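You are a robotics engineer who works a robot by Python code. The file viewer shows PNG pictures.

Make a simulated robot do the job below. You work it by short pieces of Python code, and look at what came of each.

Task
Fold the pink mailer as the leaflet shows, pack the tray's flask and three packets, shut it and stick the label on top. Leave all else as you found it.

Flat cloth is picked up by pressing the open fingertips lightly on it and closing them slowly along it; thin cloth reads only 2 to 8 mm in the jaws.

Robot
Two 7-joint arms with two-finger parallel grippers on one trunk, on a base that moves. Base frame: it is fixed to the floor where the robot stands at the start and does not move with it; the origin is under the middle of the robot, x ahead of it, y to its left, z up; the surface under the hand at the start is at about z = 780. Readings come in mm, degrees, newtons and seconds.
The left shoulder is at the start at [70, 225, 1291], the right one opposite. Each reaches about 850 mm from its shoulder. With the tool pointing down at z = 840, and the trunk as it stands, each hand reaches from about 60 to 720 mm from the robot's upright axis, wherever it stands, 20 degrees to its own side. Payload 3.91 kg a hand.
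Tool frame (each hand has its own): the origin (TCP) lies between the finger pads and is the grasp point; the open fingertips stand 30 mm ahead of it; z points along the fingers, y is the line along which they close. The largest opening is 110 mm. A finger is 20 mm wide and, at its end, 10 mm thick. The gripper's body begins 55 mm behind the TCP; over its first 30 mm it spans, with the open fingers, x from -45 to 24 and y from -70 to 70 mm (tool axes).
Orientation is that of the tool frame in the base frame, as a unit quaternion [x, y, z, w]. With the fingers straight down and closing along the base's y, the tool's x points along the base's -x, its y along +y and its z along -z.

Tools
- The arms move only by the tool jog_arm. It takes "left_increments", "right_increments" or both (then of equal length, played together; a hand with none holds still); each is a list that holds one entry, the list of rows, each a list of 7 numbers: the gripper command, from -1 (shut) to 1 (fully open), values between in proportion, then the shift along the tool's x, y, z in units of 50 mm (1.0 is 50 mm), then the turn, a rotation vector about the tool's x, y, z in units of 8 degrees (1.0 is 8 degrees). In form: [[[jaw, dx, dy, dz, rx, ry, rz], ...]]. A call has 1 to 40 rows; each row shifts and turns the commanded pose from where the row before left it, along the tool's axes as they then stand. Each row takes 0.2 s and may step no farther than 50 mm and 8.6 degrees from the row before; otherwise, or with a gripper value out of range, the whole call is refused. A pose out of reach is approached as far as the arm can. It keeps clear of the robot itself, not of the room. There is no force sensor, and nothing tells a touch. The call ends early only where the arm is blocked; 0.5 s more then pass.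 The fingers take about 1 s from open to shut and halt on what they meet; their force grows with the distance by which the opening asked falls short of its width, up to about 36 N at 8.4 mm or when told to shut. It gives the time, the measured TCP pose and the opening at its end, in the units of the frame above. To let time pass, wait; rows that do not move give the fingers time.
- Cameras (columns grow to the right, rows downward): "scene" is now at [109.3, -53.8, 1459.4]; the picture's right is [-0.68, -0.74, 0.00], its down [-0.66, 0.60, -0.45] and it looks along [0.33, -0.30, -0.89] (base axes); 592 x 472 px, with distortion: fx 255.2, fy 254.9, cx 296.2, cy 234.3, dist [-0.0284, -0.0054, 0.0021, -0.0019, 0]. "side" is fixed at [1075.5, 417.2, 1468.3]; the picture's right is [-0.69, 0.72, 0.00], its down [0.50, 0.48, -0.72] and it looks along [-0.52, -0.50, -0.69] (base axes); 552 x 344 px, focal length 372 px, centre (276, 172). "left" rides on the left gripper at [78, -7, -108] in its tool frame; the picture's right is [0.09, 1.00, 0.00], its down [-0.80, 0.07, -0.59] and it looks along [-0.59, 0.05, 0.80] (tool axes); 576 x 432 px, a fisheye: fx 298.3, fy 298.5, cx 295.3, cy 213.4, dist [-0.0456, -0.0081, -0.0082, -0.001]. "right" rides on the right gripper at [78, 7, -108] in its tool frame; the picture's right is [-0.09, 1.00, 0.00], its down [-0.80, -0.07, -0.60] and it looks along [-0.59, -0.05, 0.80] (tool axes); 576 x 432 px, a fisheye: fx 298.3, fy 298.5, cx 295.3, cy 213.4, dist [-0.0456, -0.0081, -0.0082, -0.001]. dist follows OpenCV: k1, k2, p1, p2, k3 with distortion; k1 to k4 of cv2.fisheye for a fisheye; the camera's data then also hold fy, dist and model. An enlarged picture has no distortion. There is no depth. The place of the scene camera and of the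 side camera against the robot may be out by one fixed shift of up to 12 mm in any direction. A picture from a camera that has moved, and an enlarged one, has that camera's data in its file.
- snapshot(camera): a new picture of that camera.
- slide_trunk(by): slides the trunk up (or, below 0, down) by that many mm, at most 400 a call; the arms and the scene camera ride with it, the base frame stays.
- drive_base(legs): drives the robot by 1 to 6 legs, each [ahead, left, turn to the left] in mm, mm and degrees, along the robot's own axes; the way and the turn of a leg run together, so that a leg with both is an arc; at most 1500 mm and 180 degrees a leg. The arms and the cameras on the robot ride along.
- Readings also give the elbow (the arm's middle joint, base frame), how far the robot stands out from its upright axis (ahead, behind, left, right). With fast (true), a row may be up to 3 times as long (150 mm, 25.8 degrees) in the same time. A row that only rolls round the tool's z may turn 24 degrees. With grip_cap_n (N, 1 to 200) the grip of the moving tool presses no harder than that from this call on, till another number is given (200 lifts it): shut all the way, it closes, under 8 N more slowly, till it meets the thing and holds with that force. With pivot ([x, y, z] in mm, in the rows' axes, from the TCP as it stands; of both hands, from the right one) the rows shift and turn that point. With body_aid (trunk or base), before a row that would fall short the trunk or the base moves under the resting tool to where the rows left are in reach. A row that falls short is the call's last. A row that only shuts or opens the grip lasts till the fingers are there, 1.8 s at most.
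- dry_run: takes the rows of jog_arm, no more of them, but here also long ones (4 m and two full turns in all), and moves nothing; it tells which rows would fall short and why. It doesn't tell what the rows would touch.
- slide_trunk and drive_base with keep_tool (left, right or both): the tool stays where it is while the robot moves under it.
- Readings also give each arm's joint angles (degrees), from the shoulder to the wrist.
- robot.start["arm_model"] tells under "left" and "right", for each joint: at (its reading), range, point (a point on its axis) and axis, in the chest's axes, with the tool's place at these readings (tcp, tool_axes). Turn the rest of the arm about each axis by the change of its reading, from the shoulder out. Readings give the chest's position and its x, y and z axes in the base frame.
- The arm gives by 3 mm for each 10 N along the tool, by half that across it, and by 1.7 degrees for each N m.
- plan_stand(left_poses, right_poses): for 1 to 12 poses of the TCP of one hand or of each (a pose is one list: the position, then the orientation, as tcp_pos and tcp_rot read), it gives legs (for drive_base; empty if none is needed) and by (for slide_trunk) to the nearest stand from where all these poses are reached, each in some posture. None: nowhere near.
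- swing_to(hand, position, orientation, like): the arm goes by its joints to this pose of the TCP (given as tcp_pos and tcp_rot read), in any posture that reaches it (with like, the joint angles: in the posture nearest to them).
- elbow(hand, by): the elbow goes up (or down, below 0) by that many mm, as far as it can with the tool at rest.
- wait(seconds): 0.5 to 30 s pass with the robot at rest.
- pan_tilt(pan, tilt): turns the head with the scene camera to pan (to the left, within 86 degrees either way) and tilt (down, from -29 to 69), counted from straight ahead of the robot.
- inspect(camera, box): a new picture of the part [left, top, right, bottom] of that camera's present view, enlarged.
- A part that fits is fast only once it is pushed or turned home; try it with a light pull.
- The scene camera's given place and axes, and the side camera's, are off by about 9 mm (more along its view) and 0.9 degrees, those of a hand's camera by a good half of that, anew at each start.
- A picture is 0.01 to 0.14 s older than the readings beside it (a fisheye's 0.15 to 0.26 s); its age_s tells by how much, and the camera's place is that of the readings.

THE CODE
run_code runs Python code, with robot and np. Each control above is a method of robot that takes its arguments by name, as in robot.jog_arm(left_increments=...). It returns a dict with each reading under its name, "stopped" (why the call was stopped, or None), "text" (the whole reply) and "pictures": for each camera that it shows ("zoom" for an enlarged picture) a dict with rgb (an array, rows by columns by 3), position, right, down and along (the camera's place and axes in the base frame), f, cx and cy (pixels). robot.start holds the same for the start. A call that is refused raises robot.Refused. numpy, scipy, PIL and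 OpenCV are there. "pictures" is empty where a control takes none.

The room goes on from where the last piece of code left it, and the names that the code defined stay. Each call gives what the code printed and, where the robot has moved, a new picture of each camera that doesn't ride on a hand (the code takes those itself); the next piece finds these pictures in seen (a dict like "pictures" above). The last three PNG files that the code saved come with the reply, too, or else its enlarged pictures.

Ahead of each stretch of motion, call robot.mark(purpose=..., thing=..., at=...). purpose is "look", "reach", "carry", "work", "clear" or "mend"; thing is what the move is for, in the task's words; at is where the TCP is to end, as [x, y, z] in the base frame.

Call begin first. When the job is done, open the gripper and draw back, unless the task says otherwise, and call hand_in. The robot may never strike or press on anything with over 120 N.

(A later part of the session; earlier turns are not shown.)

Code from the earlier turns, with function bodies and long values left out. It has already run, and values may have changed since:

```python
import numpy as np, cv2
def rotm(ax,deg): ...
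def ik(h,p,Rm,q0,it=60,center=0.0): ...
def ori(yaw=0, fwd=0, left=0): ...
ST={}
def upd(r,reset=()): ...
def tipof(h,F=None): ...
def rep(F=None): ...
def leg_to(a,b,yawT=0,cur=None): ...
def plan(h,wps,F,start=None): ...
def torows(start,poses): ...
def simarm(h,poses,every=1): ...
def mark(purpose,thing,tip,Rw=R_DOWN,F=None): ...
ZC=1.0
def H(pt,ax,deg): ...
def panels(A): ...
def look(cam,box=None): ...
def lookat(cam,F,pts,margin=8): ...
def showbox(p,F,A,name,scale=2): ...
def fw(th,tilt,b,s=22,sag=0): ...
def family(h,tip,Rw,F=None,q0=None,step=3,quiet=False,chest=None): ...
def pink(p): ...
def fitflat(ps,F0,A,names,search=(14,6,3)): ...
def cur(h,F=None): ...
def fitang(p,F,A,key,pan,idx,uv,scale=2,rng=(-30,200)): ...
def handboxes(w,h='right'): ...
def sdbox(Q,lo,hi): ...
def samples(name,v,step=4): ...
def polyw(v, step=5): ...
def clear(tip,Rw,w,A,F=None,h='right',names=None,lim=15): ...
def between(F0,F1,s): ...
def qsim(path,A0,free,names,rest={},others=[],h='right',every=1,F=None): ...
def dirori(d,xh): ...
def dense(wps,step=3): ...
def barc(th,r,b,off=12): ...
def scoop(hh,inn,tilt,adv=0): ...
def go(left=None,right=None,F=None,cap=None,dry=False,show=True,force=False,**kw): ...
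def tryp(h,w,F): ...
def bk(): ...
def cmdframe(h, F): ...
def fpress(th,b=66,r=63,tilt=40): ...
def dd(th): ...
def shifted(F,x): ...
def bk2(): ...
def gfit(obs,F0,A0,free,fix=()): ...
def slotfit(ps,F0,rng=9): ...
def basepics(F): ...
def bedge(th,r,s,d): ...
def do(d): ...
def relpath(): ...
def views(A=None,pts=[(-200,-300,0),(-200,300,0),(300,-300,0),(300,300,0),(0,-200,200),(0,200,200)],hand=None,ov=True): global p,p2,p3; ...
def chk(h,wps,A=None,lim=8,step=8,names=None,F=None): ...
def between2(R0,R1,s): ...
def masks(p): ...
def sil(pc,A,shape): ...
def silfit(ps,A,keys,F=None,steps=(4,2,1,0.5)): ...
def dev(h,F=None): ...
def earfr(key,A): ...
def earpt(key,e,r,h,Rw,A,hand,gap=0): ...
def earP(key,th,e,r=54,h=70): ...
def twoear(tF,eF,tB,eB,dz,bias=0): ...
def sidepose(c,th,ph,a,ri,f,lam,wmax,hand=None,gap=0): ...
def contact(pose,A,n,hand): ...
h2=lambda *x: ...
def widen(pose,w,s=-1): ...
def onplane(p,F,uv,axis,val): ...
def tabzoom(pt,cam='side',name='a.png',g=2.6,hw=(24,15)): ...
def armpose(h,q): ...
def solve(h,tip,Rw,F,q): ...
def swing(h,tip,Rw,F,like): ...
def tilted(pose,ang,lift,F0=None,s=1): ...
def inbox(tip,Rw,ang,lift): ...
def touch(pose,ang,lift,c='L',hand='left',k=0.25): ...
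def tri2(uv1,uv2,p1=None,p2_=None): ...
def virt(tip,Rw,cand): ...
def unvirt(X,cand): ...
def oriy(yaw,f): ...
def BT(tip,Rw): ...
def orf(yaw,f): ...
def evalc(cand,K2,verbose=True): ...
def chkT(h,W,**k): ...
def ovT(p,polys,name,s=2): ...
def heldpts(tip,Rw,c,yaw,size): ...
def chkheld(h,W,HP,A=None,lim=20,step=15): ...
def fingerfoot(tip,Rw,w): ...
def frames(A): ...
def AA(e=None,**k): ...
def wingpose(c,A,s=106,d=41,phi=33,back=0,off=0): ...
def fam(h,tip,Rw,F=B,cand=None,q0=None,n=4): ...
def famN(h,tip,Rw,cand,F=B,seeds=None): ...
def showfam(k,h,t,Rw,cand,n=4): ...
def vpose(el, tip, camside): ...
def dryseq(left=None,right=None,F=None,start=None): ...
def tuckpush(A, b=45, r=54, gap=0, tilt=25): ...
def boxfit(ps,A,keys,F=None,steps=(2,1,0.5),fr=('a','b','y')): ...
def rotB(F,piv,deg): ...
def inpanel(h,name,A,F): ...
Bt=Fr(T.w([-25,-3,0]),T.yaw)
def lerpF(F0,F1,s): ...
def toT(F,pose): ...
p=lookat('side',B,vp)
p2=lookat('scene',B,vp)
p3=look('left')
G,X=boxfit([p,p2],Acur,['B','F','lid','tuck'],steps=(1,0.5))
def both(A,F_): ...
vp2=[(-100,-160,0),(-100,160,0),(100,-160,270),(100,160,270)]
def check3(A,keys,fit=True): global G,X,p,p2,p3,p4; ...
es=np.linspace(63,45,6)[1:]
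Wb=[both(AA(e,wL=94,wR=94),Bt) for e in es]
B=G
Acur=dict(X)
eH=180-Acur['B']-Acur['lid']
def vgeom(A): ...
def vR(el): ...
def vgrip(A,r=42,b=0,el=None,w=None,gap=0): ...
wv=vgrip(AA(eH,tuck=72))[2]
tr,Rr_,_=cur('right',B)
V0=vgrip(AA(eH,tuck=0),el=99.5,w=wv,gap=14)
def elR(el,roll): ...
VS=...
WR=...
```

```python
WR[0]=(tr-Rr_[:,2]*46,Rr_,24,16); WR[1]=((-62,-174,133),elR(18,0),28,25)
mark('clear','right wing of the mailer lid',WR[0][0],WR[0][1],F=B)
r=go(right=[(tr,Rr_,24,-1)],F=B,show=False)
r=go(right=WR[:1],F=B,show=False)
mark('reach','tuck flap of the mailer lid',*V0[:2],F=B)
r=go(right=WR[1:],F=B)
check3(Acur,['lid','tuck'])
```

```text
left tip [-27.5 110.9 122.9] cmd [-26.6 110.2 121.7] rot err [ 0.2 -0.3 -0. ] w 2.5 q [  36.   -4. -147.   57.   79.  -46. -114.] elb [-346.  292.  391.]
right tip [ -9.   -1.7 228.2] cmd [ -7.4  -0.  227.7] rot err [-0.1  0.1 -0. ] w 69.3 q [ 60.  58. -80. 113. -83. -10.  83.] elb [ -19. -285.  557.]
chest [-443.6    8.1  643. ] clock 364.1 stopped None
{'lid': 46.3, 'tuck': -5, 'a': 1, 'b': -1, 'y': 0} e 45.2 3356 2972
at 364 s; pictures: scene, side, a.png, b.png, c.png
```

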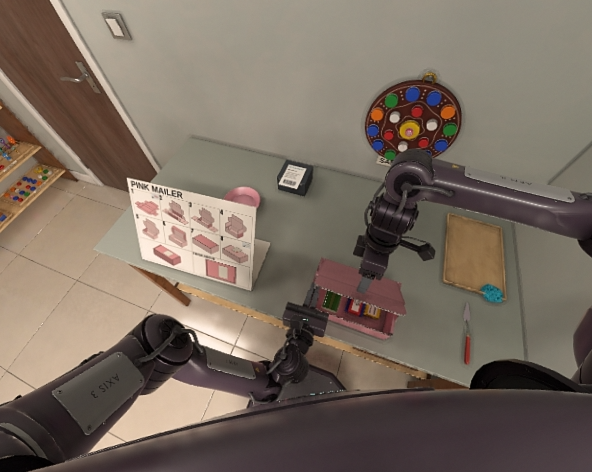

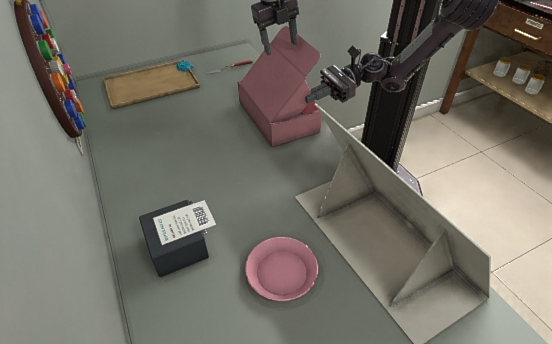

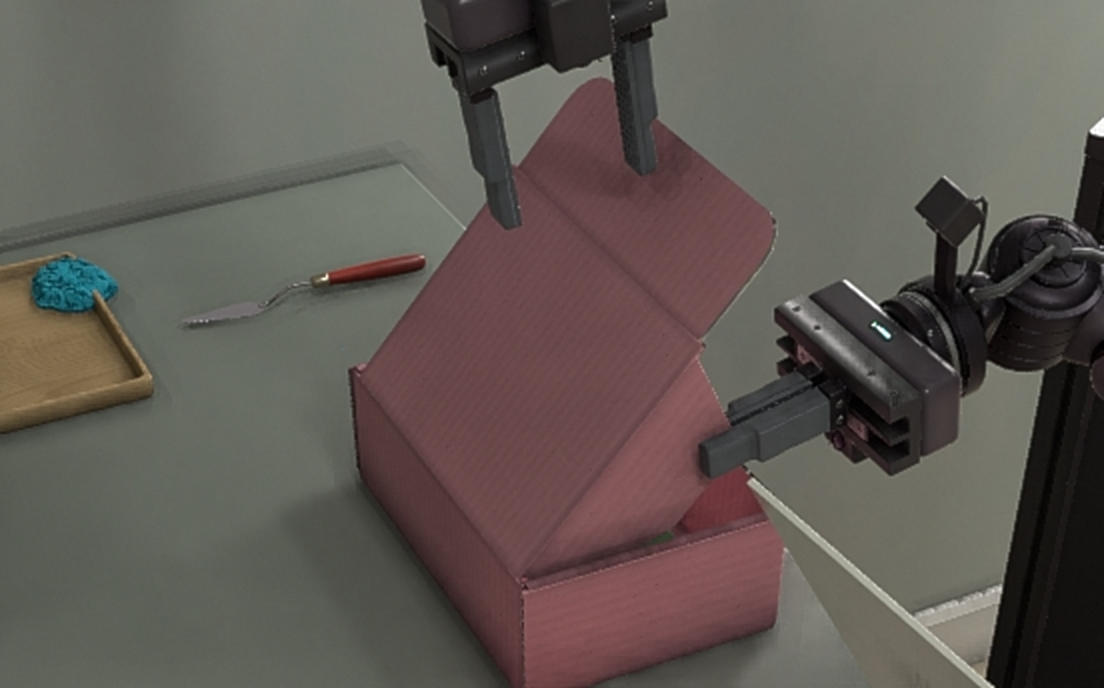

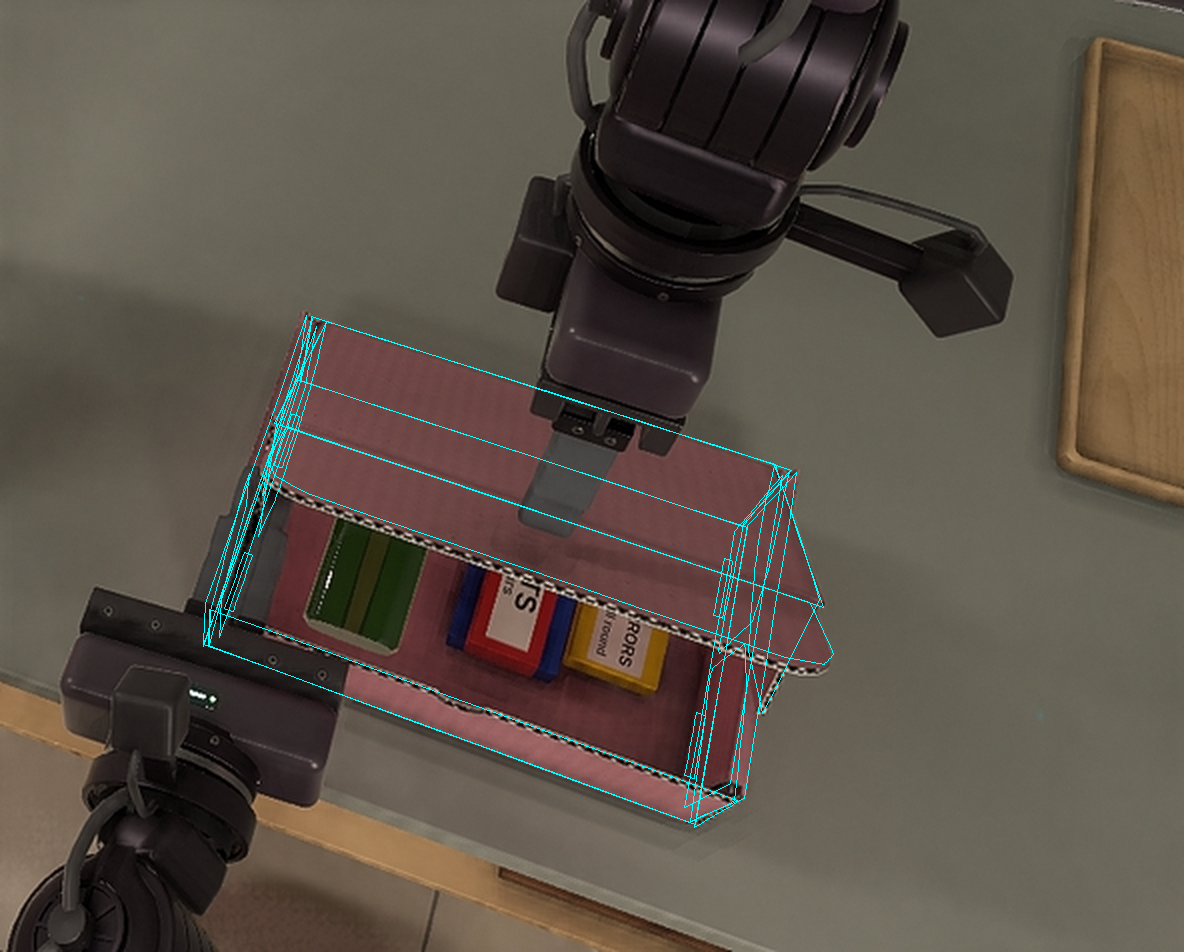

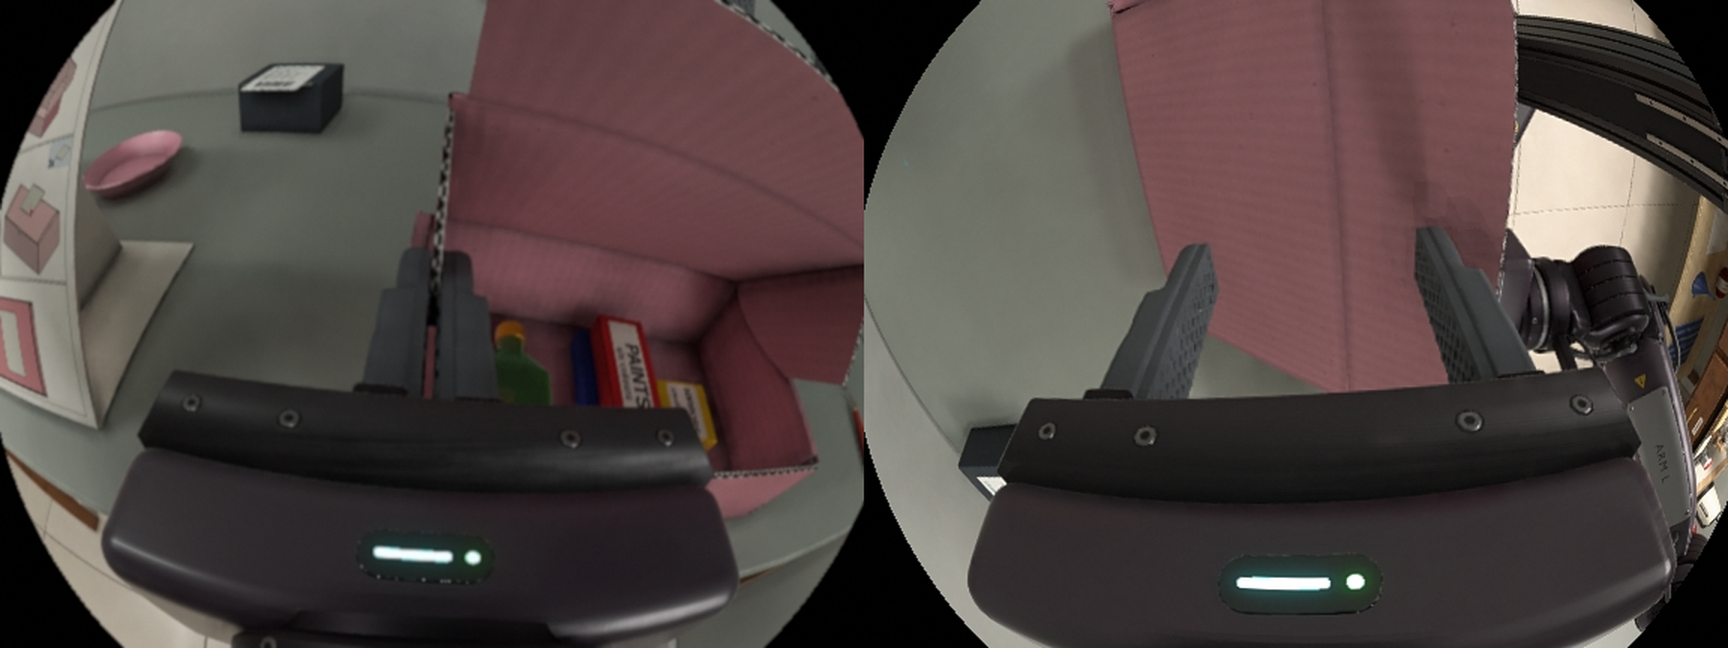

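```python
holdL=cur('left',B)[:2]+(0,-1)
W=[vgrip(AA(eH,tuck=0),el=99.5,w=wv,gap=2)+(-2,)]+[vgrip(AA(eH,tuck=th),el=99.5,w=wv)+(-1,) for th in(7,14,21,28,35)]
mark('work','tuck flap of the mailer lid',*vgrip(AA(eH,tuck=72))[:2],F=B)
r=go(left=[holdL],right=W,F=B,cap=32)
Acur=AA(eH,tuck=35)
check3(Acur,['lid','tuck'])
```

```text
left tip [-28.6 109.7 123.4] cmd [-26.6 110.2 121.7] rot err [ 0.3 -0.8 -0.3] w 2.1 q [  36.   -4. -147.   56.   79.  -46. -114.] elb [-350.  289.  386.]
right tip [-31.5   0.3 194.8] cmd [-34.1   0.  192. ] rot err [ 0.1  0.2 -0.1] w 69.3 q [ 67.  58. -95. 114. -73. -12.  85.] elb [ -13. -276.  571.]
chest [-443.3    9.   641.5] clock 365.7 stopped None
{'lid': 46.3, 'tuck': 31.0, 'a': -0.5, 'b': -1, 'y': -1} e 45.2 6087 5529
at 366 s; pictures: scene, side, a.png, b.png, c.png
```

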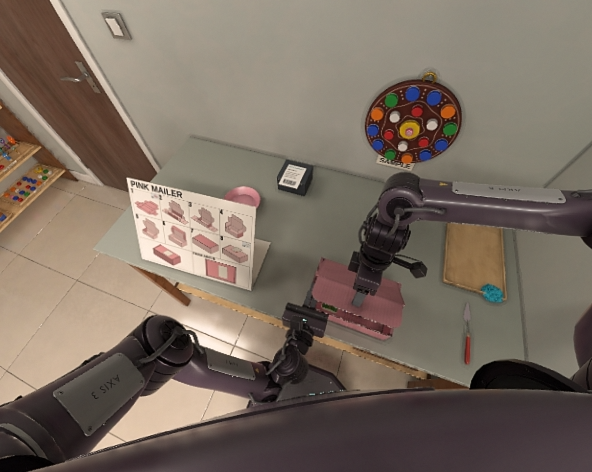

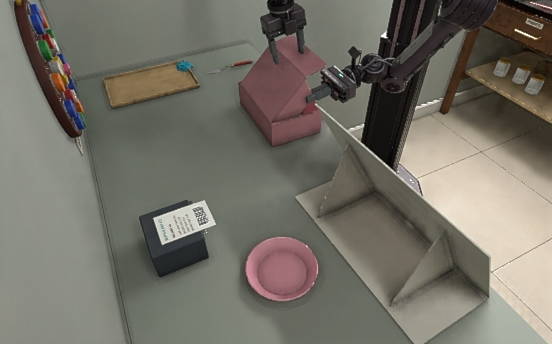

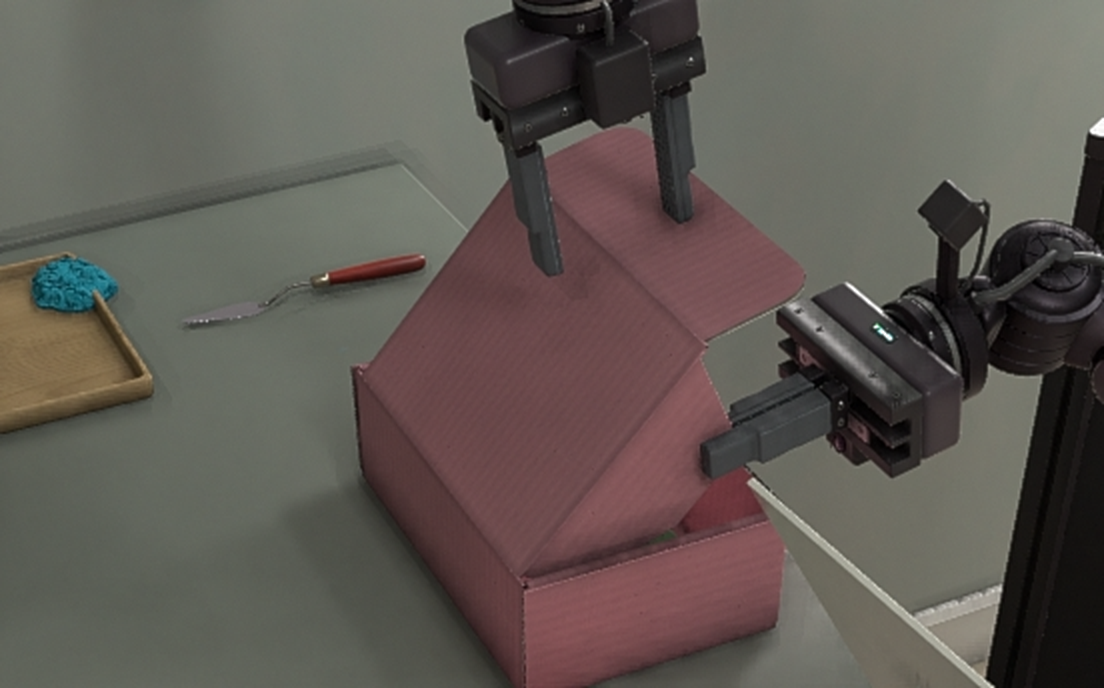

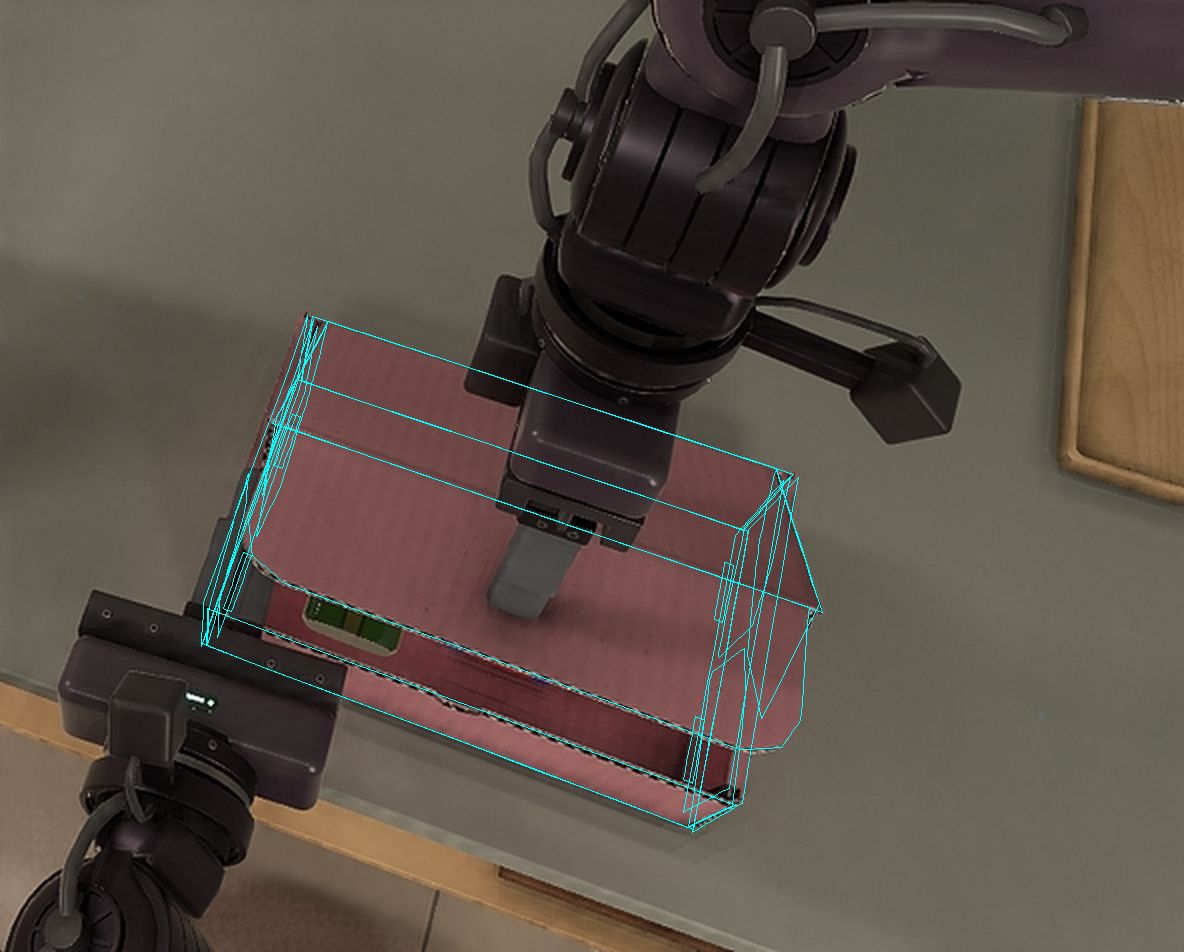

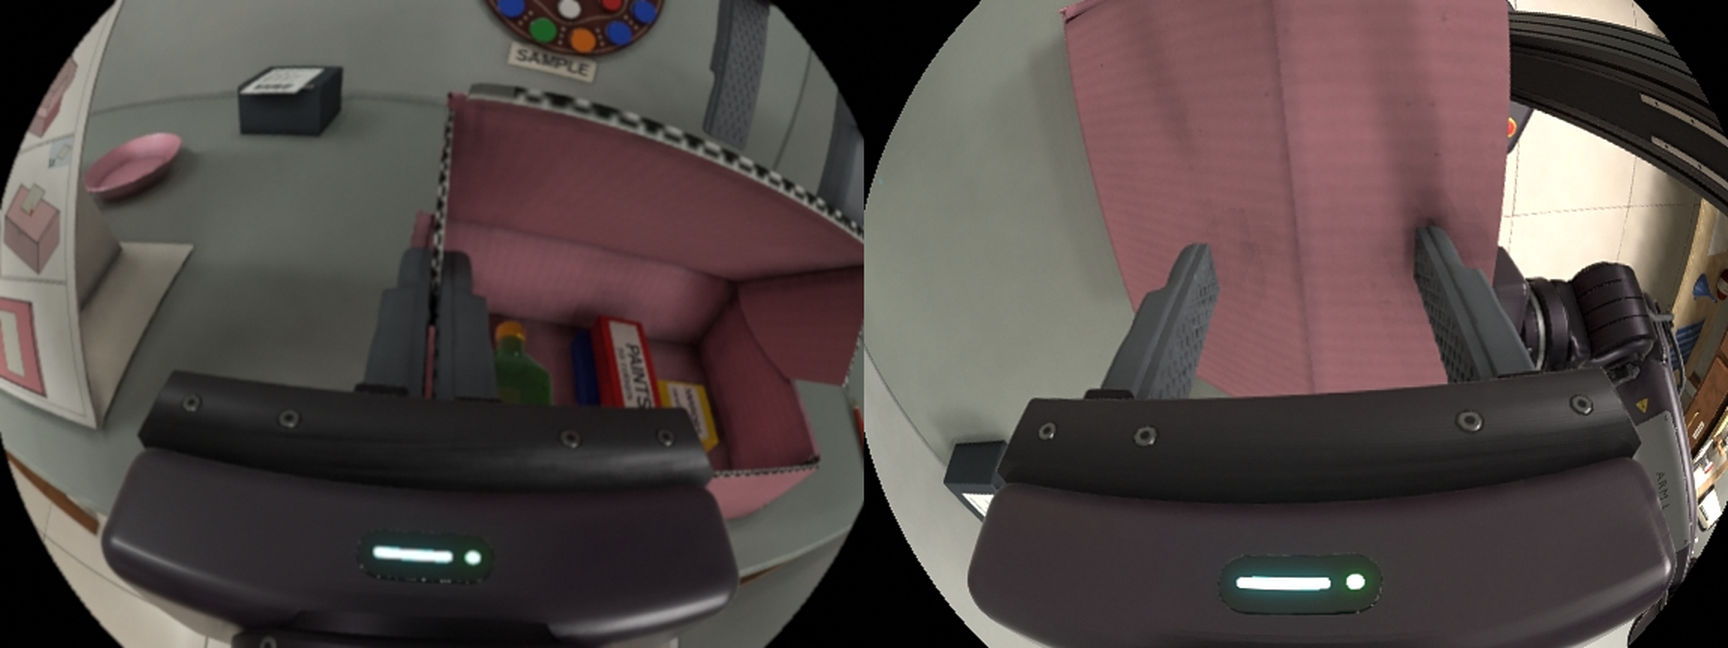

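```python
W=[vgrip(AA(eH,tuck=th),el=99.5,w=wv)+(-1,) for th in(42,49,56,62,68,73)]
W[-1]=(W[-1][0]+[0,0,-1],)+W[-1][1:]
r=go(right=W,F=B,cap=32)
Acur=AA(eH,tuck=70)
check3(Acur,['lid','tuck'])
for i in(0,3,4,7): pass
```

```text
left tip [-27.5 110.4 122.7] cmd [-26.6 110.2 121.7] rot err [ 0.2 -0.5 -0.2] w 2.1 q [  36.   -4. -147.   57.   79.  -46. -114.] elb [-348.  290.  388.]
right tip [-30.6   0.1 166.1] cmd [-30.9   0.  163.7] rot err [ 0.2  0.4 -0.2] w 69.2 q [ 64.  56. -96. 110. -70. -13.  82.] elb [ -12. -270.  559.]
chest [-443.7    8.9  641.6] clock 367.4 stopped None
{'lid': 46.0, 'tuck': 71, 'a': -0.5, 'b': 0, 'y': -1} e 45.5 6716 6432
at 367 s; pictures: scene, side, a.png, b.png, c.png
```

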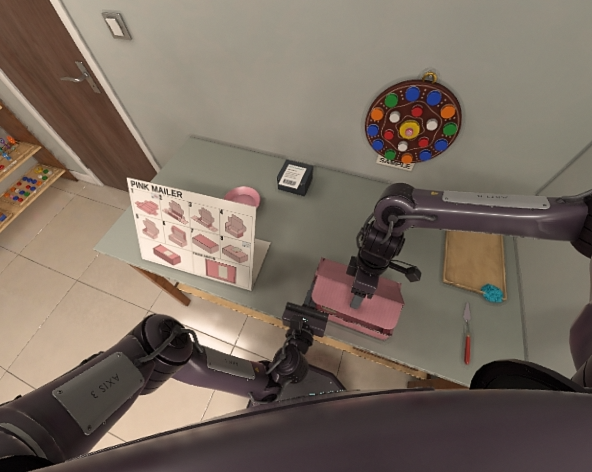

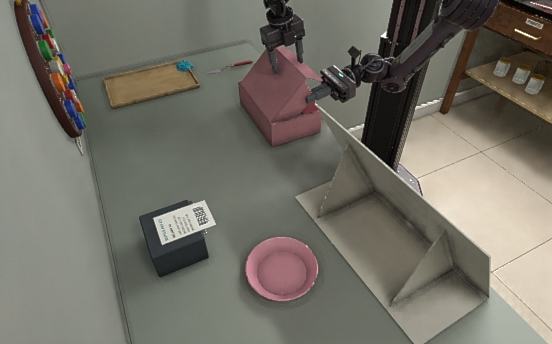

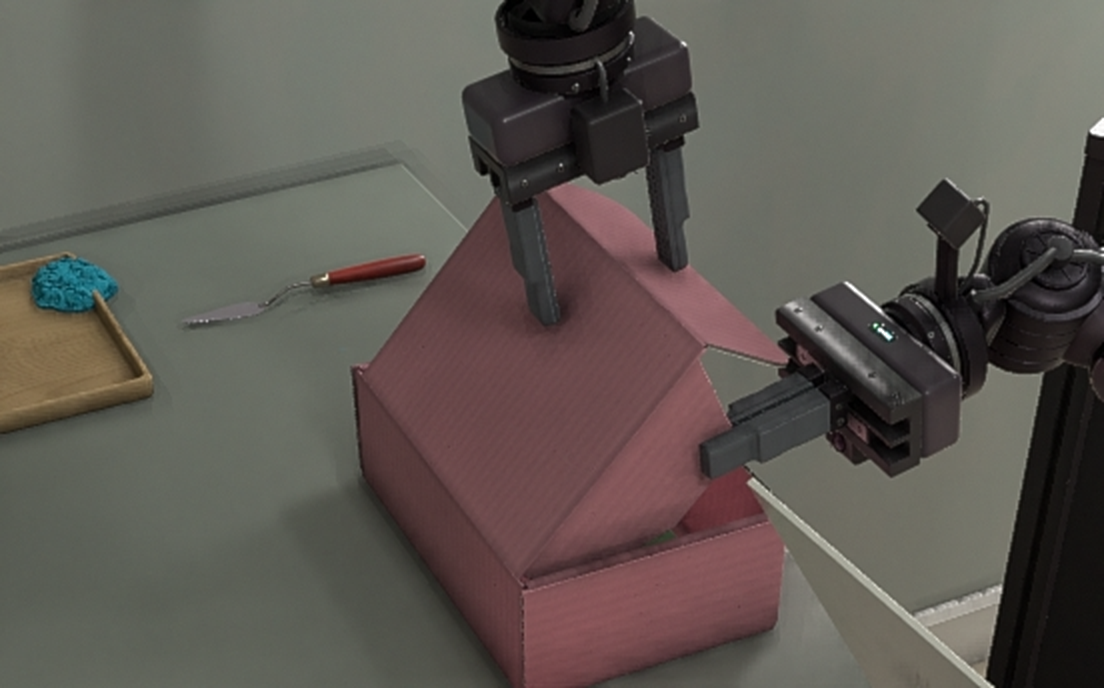

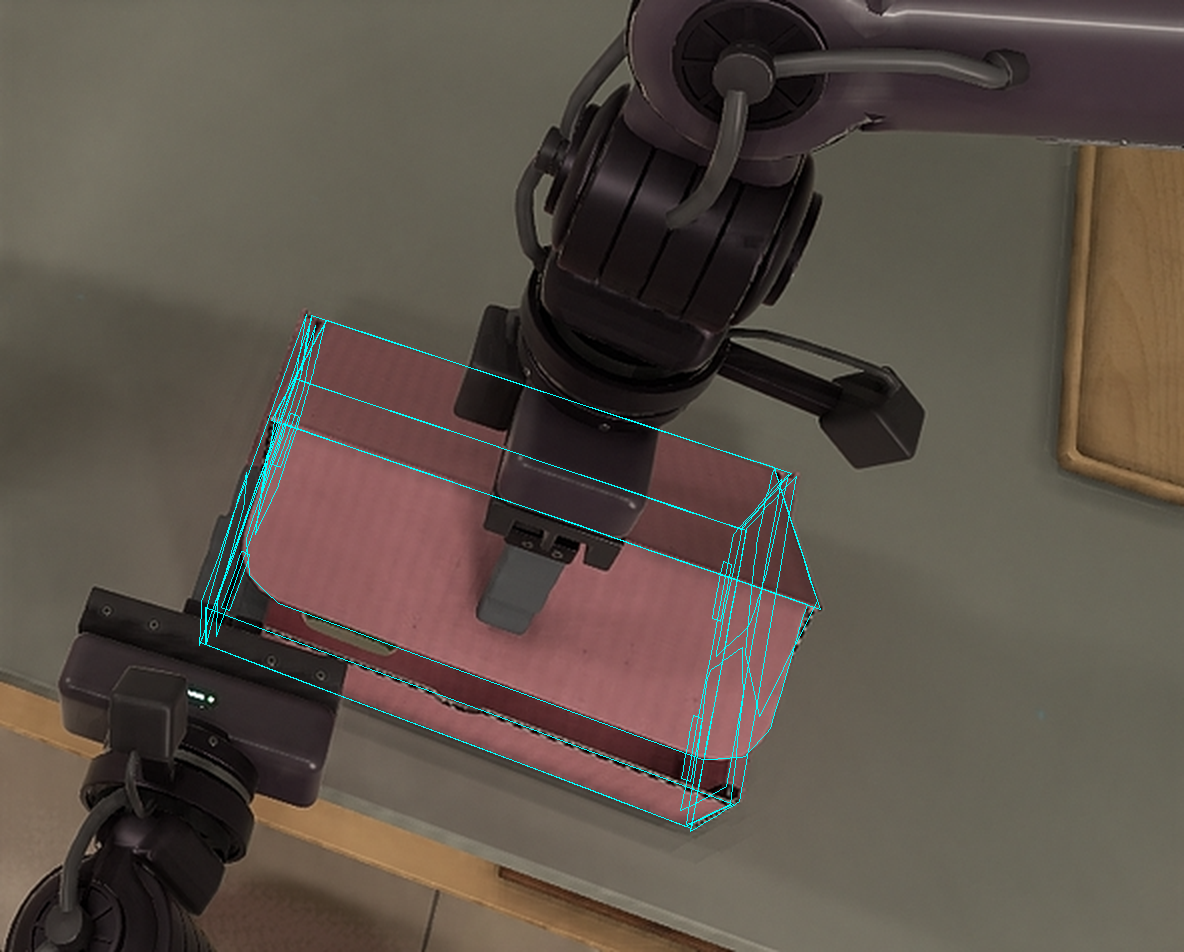

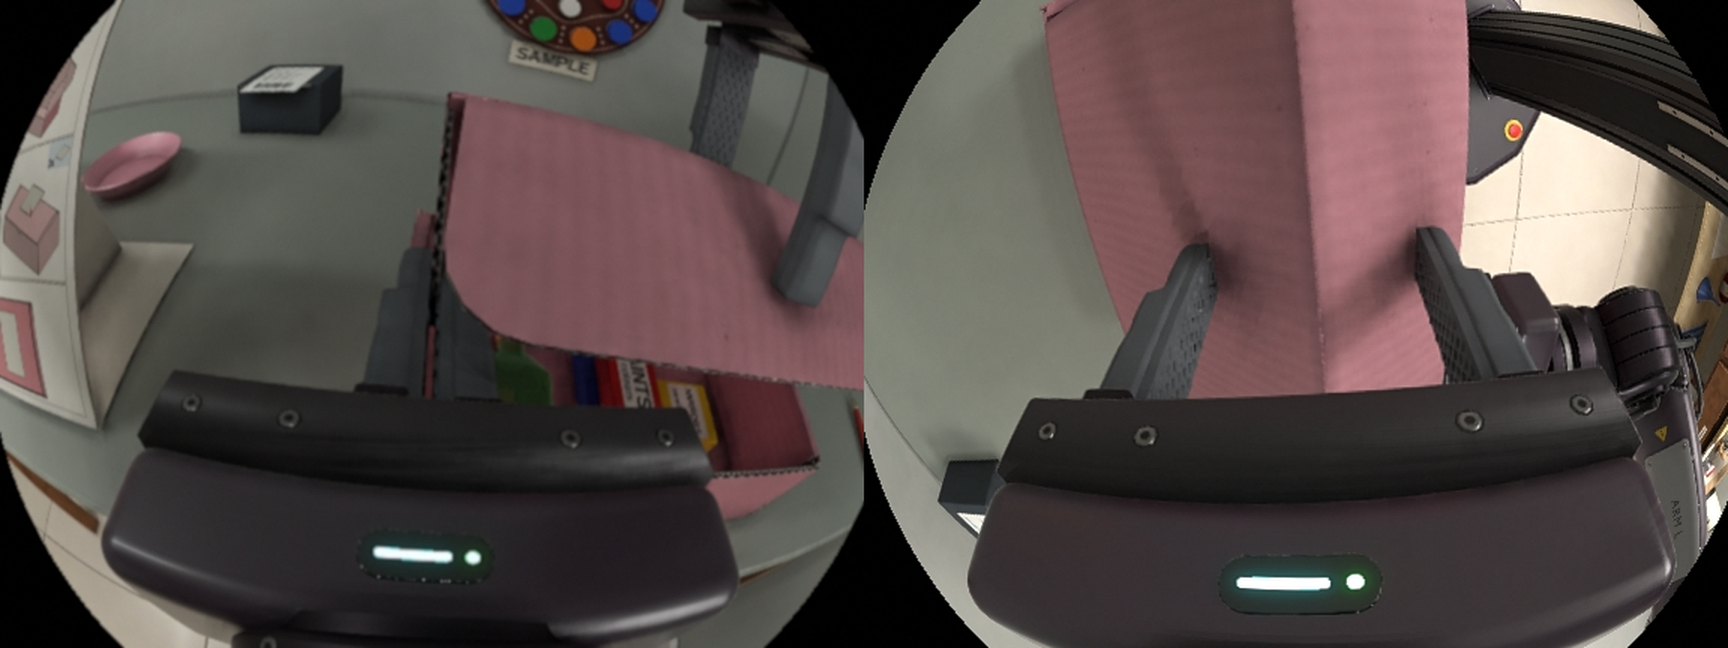

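```python
tl,Rl_,_=cur('left',B)
WL=[(tl-Rl_[:,2]*46,Rl_,24,16),((-85,180,145),rotm([0,0,1],-8)@rotm([0,1,0],8)@Rl_,20,22)]
_=go(left=WL,F=B,dry=True)
mark('clear','left wing of the mailer lid',*WL[-1][:2],F=B)
r=go(left=[(tl,Rl_,24,-1)],F=B,show=False)
r=go(left=WL,F=B)
Acur=AA(eH,tuck=70,wL=88)
check3(Acur,['lid','tuck'])
```

```text
7 rows; every row is in reach
left max ik err 0.0 end q [  39.   27. -130.   91.   66.  -23. -129.] elb [-425.  427.  420.]
left tip [-84.8 180.3 147. ] cmd [-85. 180. 145.] rot err [-0.2  0.1  0.1] w 20.3 q [  39.   27. -129.   90.   66.  -23. -129.] elb [-425.  425.  422.]
right tip [-31.5  -0.  164.6] cmd [-30.9   0.  163.7] rot err [0.1 0.5 0.1] w 69.9 q [ 64.  56. -96. 110. -69. -14.  81.] elb [  -8. -272.  558.]
chest [-444.9    9.8  643.2] clock 370.9 stopped None
{'lid': 49.8, 'tuck': 58.0, 'a': 9, 'b': 0, 'y': -1} e 41.7 9549 6094
at 371 s; pictures: scene, side, a.png, b.png, c.png
```

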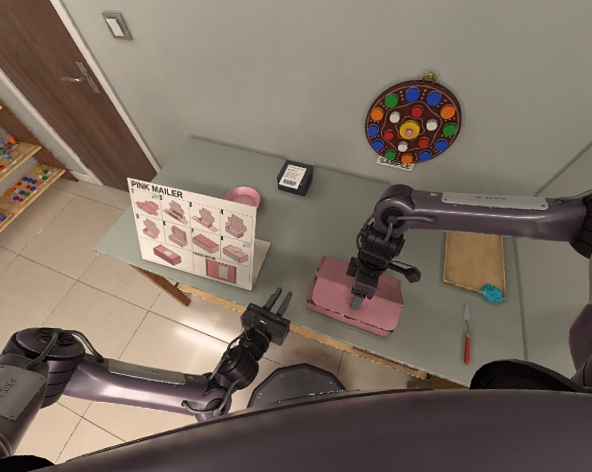

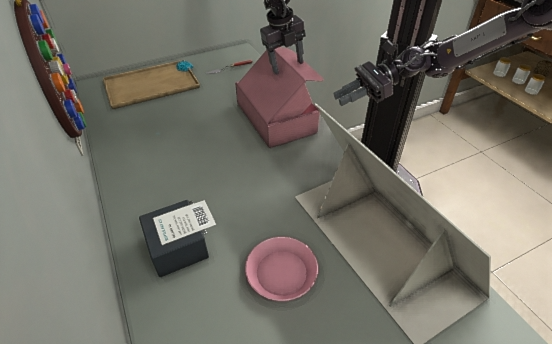

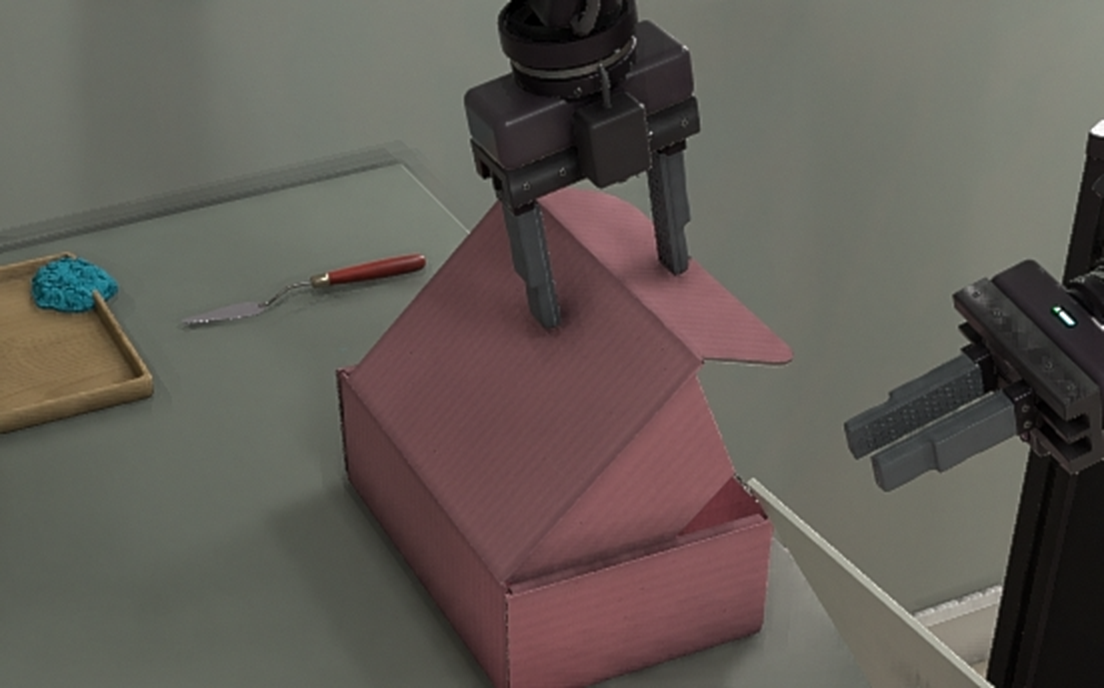

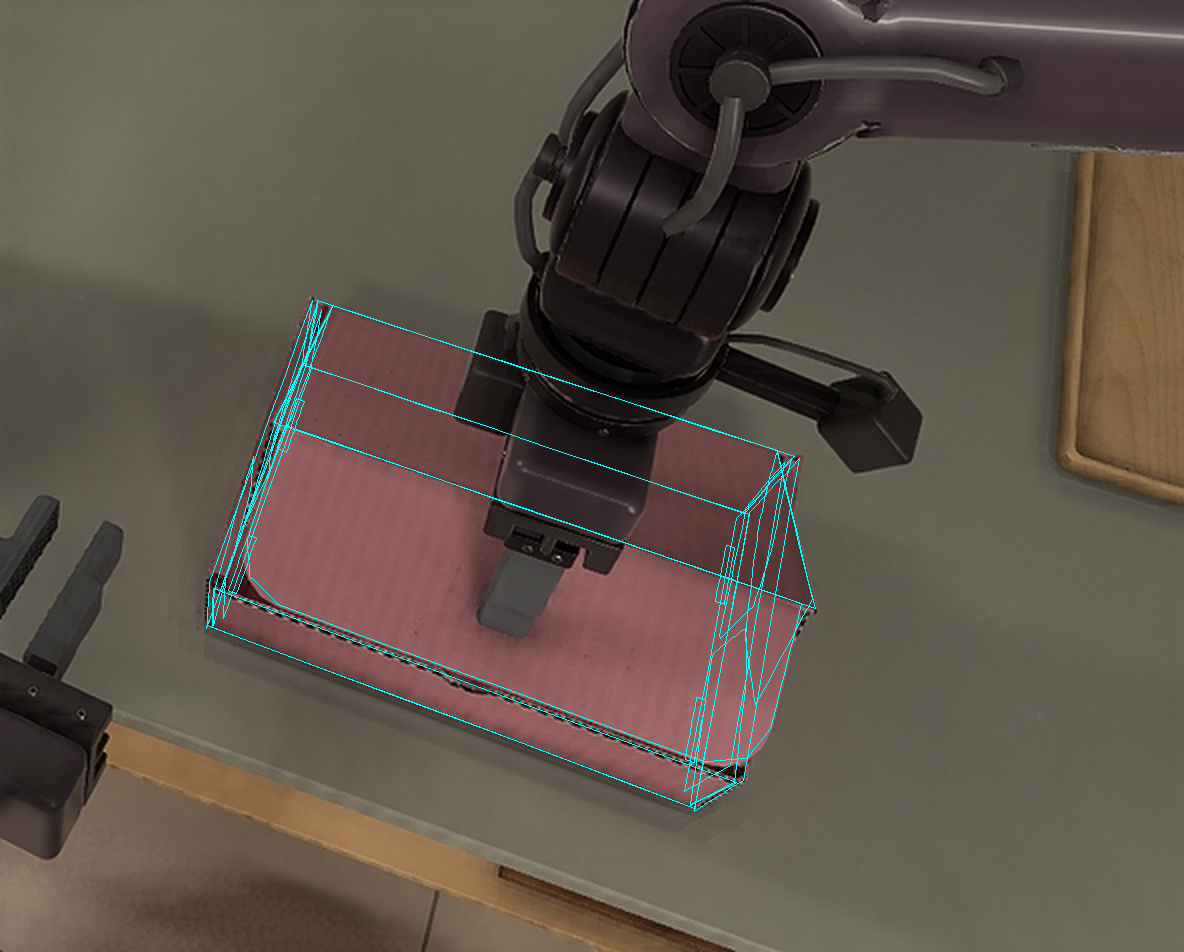

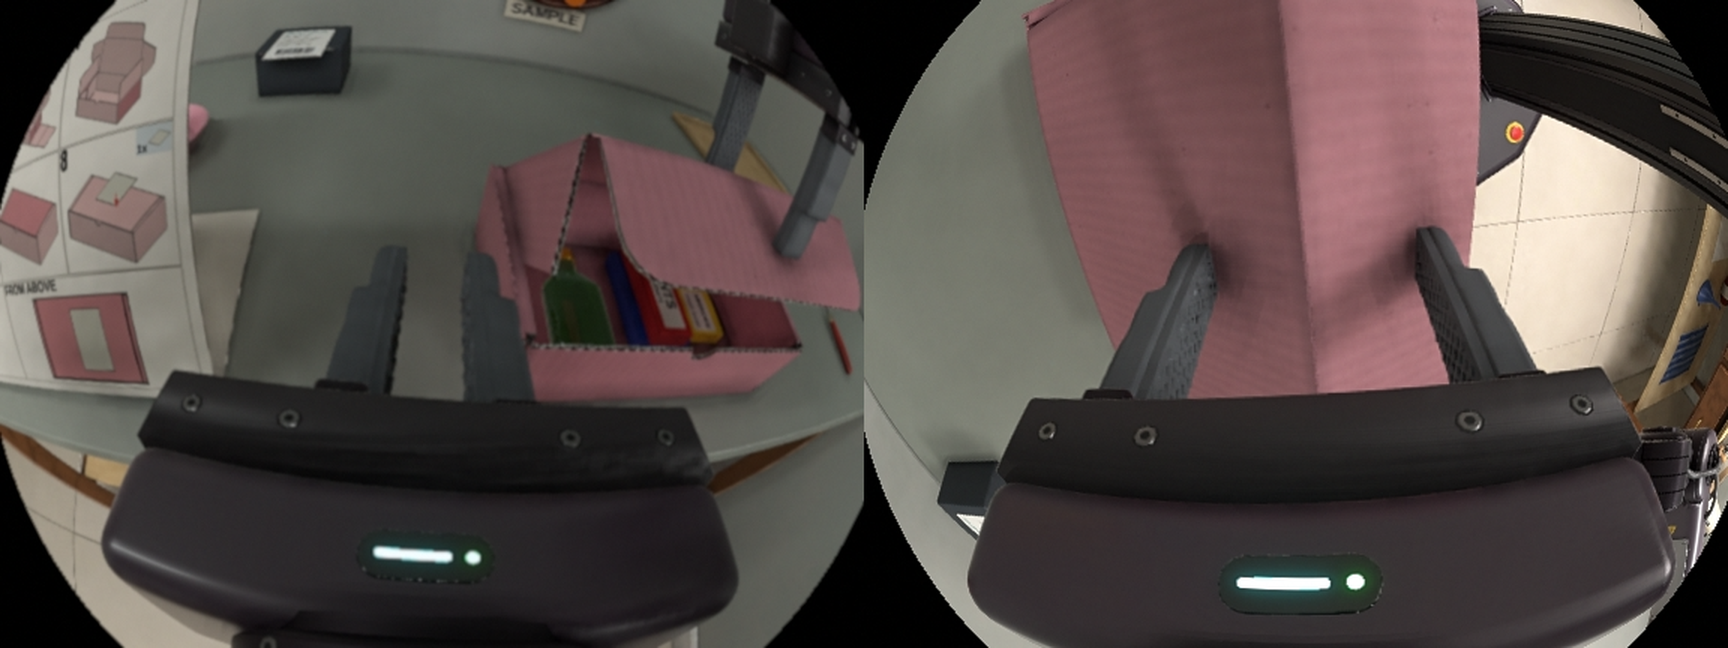

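```python
G,X=boxfit([p,p2,p3],X,['B','lid','tuck'],F=G,steps=(1,0.5))
B=G; Acur=dict(X); eH=180-Acur['B']-Acur['lid']
P=panels(Acur); print(P['wL'].round(0),P['tuck'][[0,3]].round(0))
Q,u1,n1,u2,n2=vgeom(Acur); tm=tipof('right',B); Rr_=cur('right',B)[1]; wm=ST['right_grip_width']
for sgn in(1,-1):
    c=tm+sgn*Rr_[:,1]*wm/2; print(sgn,c.round(1),'tuck r,gap',((c-Q)@u2).round(1),((c-Q)@n2-1.25).round(1),'lid r,gap',((c-Q)@u1).round(1),((c-Q)@n1-1.25).round(1))
for el in(10,6):
    Rh=dirori([-np.cos(np.radians(el)),0,np.sin(np.radians(el))],[0,0,1]); th_=np.array([-18,116.3,94.5])
    print(el,[ (t,clear(th_,Rh,3,AA(eH,tuck=t),None,'left',['tuck','F','oL','iL','eFL'],20)) for t in(58,80,95,111)])
    print(dryseq(left=[(th_-Rh[:,2]*50+[0,0,4],Rh),(th_,Rh)]))
showbox(p3,B,Acur,'c.png',2); showbox(p,B,Acur,'a.png',2)
```

```text
{'B': 89.0, 'lid': 47.8, 'tuck': 60.5, 'a': 0.5, 'b': 1.5, 'y': 0.5} e 43.2 11804 11053
[[ 79. 115.  80.]
 [ 65. 116.  72.]
 [ 46. 116.  67.]
 [ 24. 117.  68.]
 [-16. 117.  75.]
 [-57. 117. 114.]
 [-27. 115. 179.]] [[ -32. -110.  184.]
 [-101.  -89.  163.]]
1 [-75.5  -1.8 170.3] tuck r,gap 45.3 -1.6 lid r,gap -22.0 -40.9
-1 [ -6.6  -1.5 158.8] tuck r,gap -17.0 -33.2 lid r,gap 36.2 -2.1
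10 [(58, {'F': '16 fin+', 'oL': '5 tip-', 'iL': '5 tip-', 'eFL': '10 tip-'}), (80, {'tuck': '10 rail', 'F': '16 fin+', 'oL': '5 tip-', 'iL': '5 tip-', 'eFL': '10 tip-'}), (95, {'tuck': '14 fin+', 'F': '16 fin+', 'oL': '5 tip-', 'iL': '5 tip-', 'eFL': '10 tip-'}), (111, {'tuck': '8 fin+', 'F': '16 fin+', 'oL': '5 tip-', 'iL': '5 tip-', 'eFL': '10 tip-'})]
every row is in reach
6 [(58, {'F': '11 fin+', 'oL': '5 tip-', 'iL': '5 tip-', 'eFL': '10 tip-'}), (80, {'tuck': '16 rail', 'F': '11 fin+', 'oL': '5 tip-', 'iL': '5 tip-', 'eFL': '10 tip-'}), (95, {'tuck': '18 fin+', 'F': '11 fin+', 'oL': '5 tip-', 'iL': '5 tip-', 'eFL': '10 tip-'}), (111, {'tuck': '11 fin+', 'F': '11 fin+', 'oL': '5 tip-', 'iL': '5 tip-', 'eFL': '10 tip-'})]
every row is in reach
at 371 s; pictures: scene, side, c.png, a.png
```

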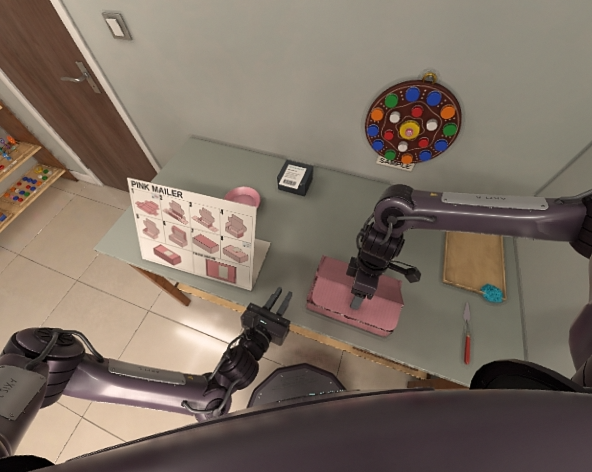

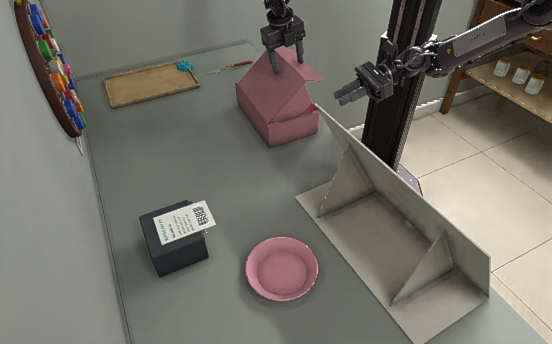

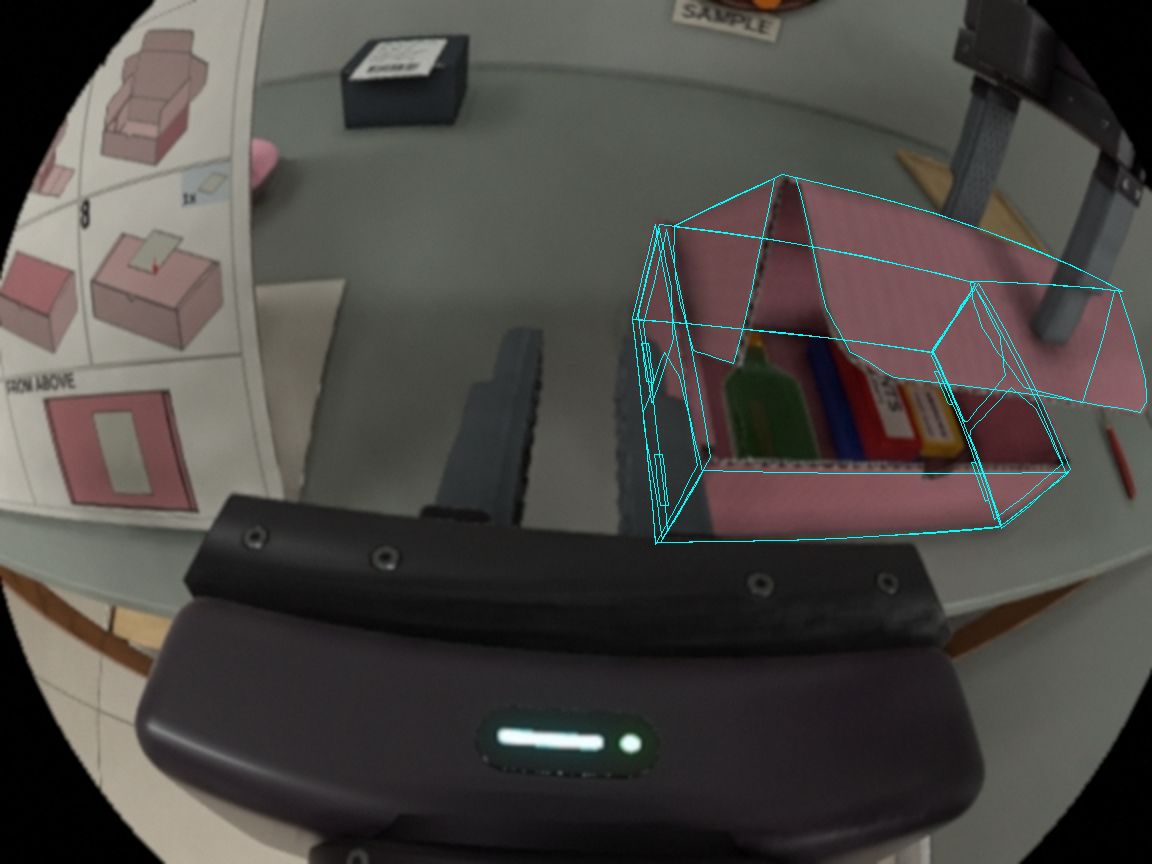

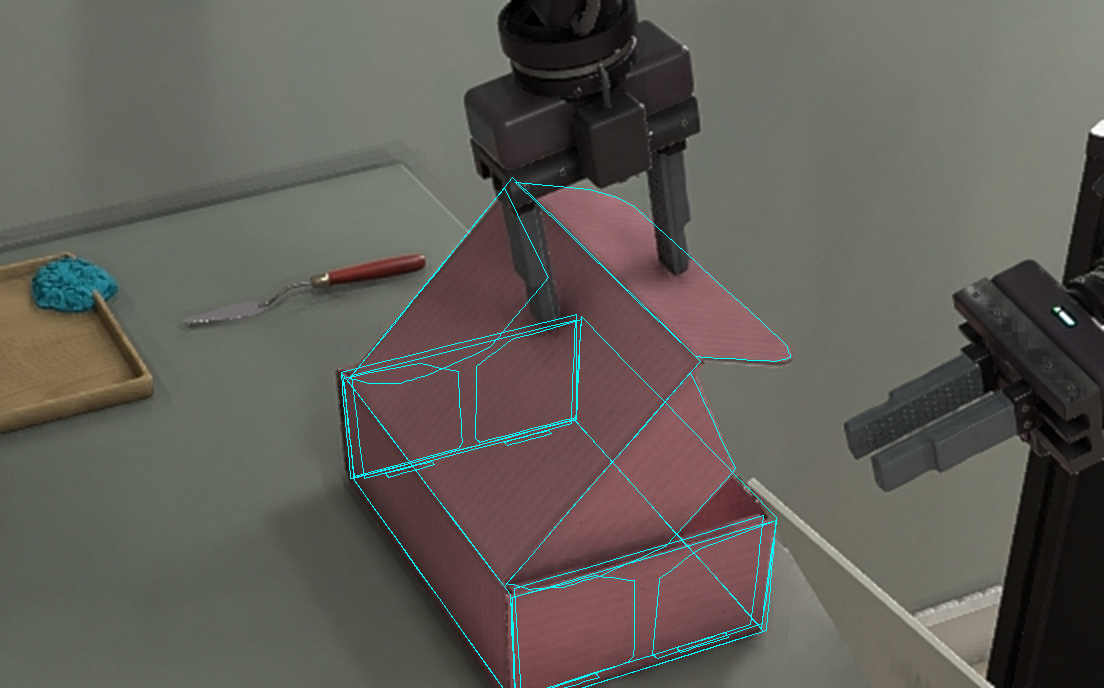

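```python
Acur['F']=89
el=6; Rh=dirori([-np.cos(np.radians(el)),0,np.sin(np.radians(el))],[0,0,1]); th_=np.array([-16,116.3,94.0])
WL=[((-72,135,112),between2(cur('left',B)[1],Rh,0.7),28,20),(th_-Rh[:,2]*48+[0,0,2],Rh,30,12)]
chk('left',WL+[(th_,Rh,20)],lim=8,step=10,names=['tuck','F','oL','iL','wL'])
mark('mend','left wing of the mailer lid',th_,Rh,F=B)
r=go(left=WL,F=B,show=False); print(tipof('left',B))
p3=look('left'); showbox(p3,B,Acur,'c.png',2); p=lookat('side',B,vp2); showbox(p,B,Acur,'a.png',2)
```

```text
left [-35. 116.  97.] 24 {'oL': '7 tip-'}
left [-26. 116.  95.] 22 {'oL': '6 tip-'}
left [-16. 116.  94.] 20 {'oL': '4 tip-', 'iL': '8 tip-', 'wL': '8 tip-'}
[-64.9 116.6 100.7]
at 373 s; pictures: scene, side, c.png, a.png
```

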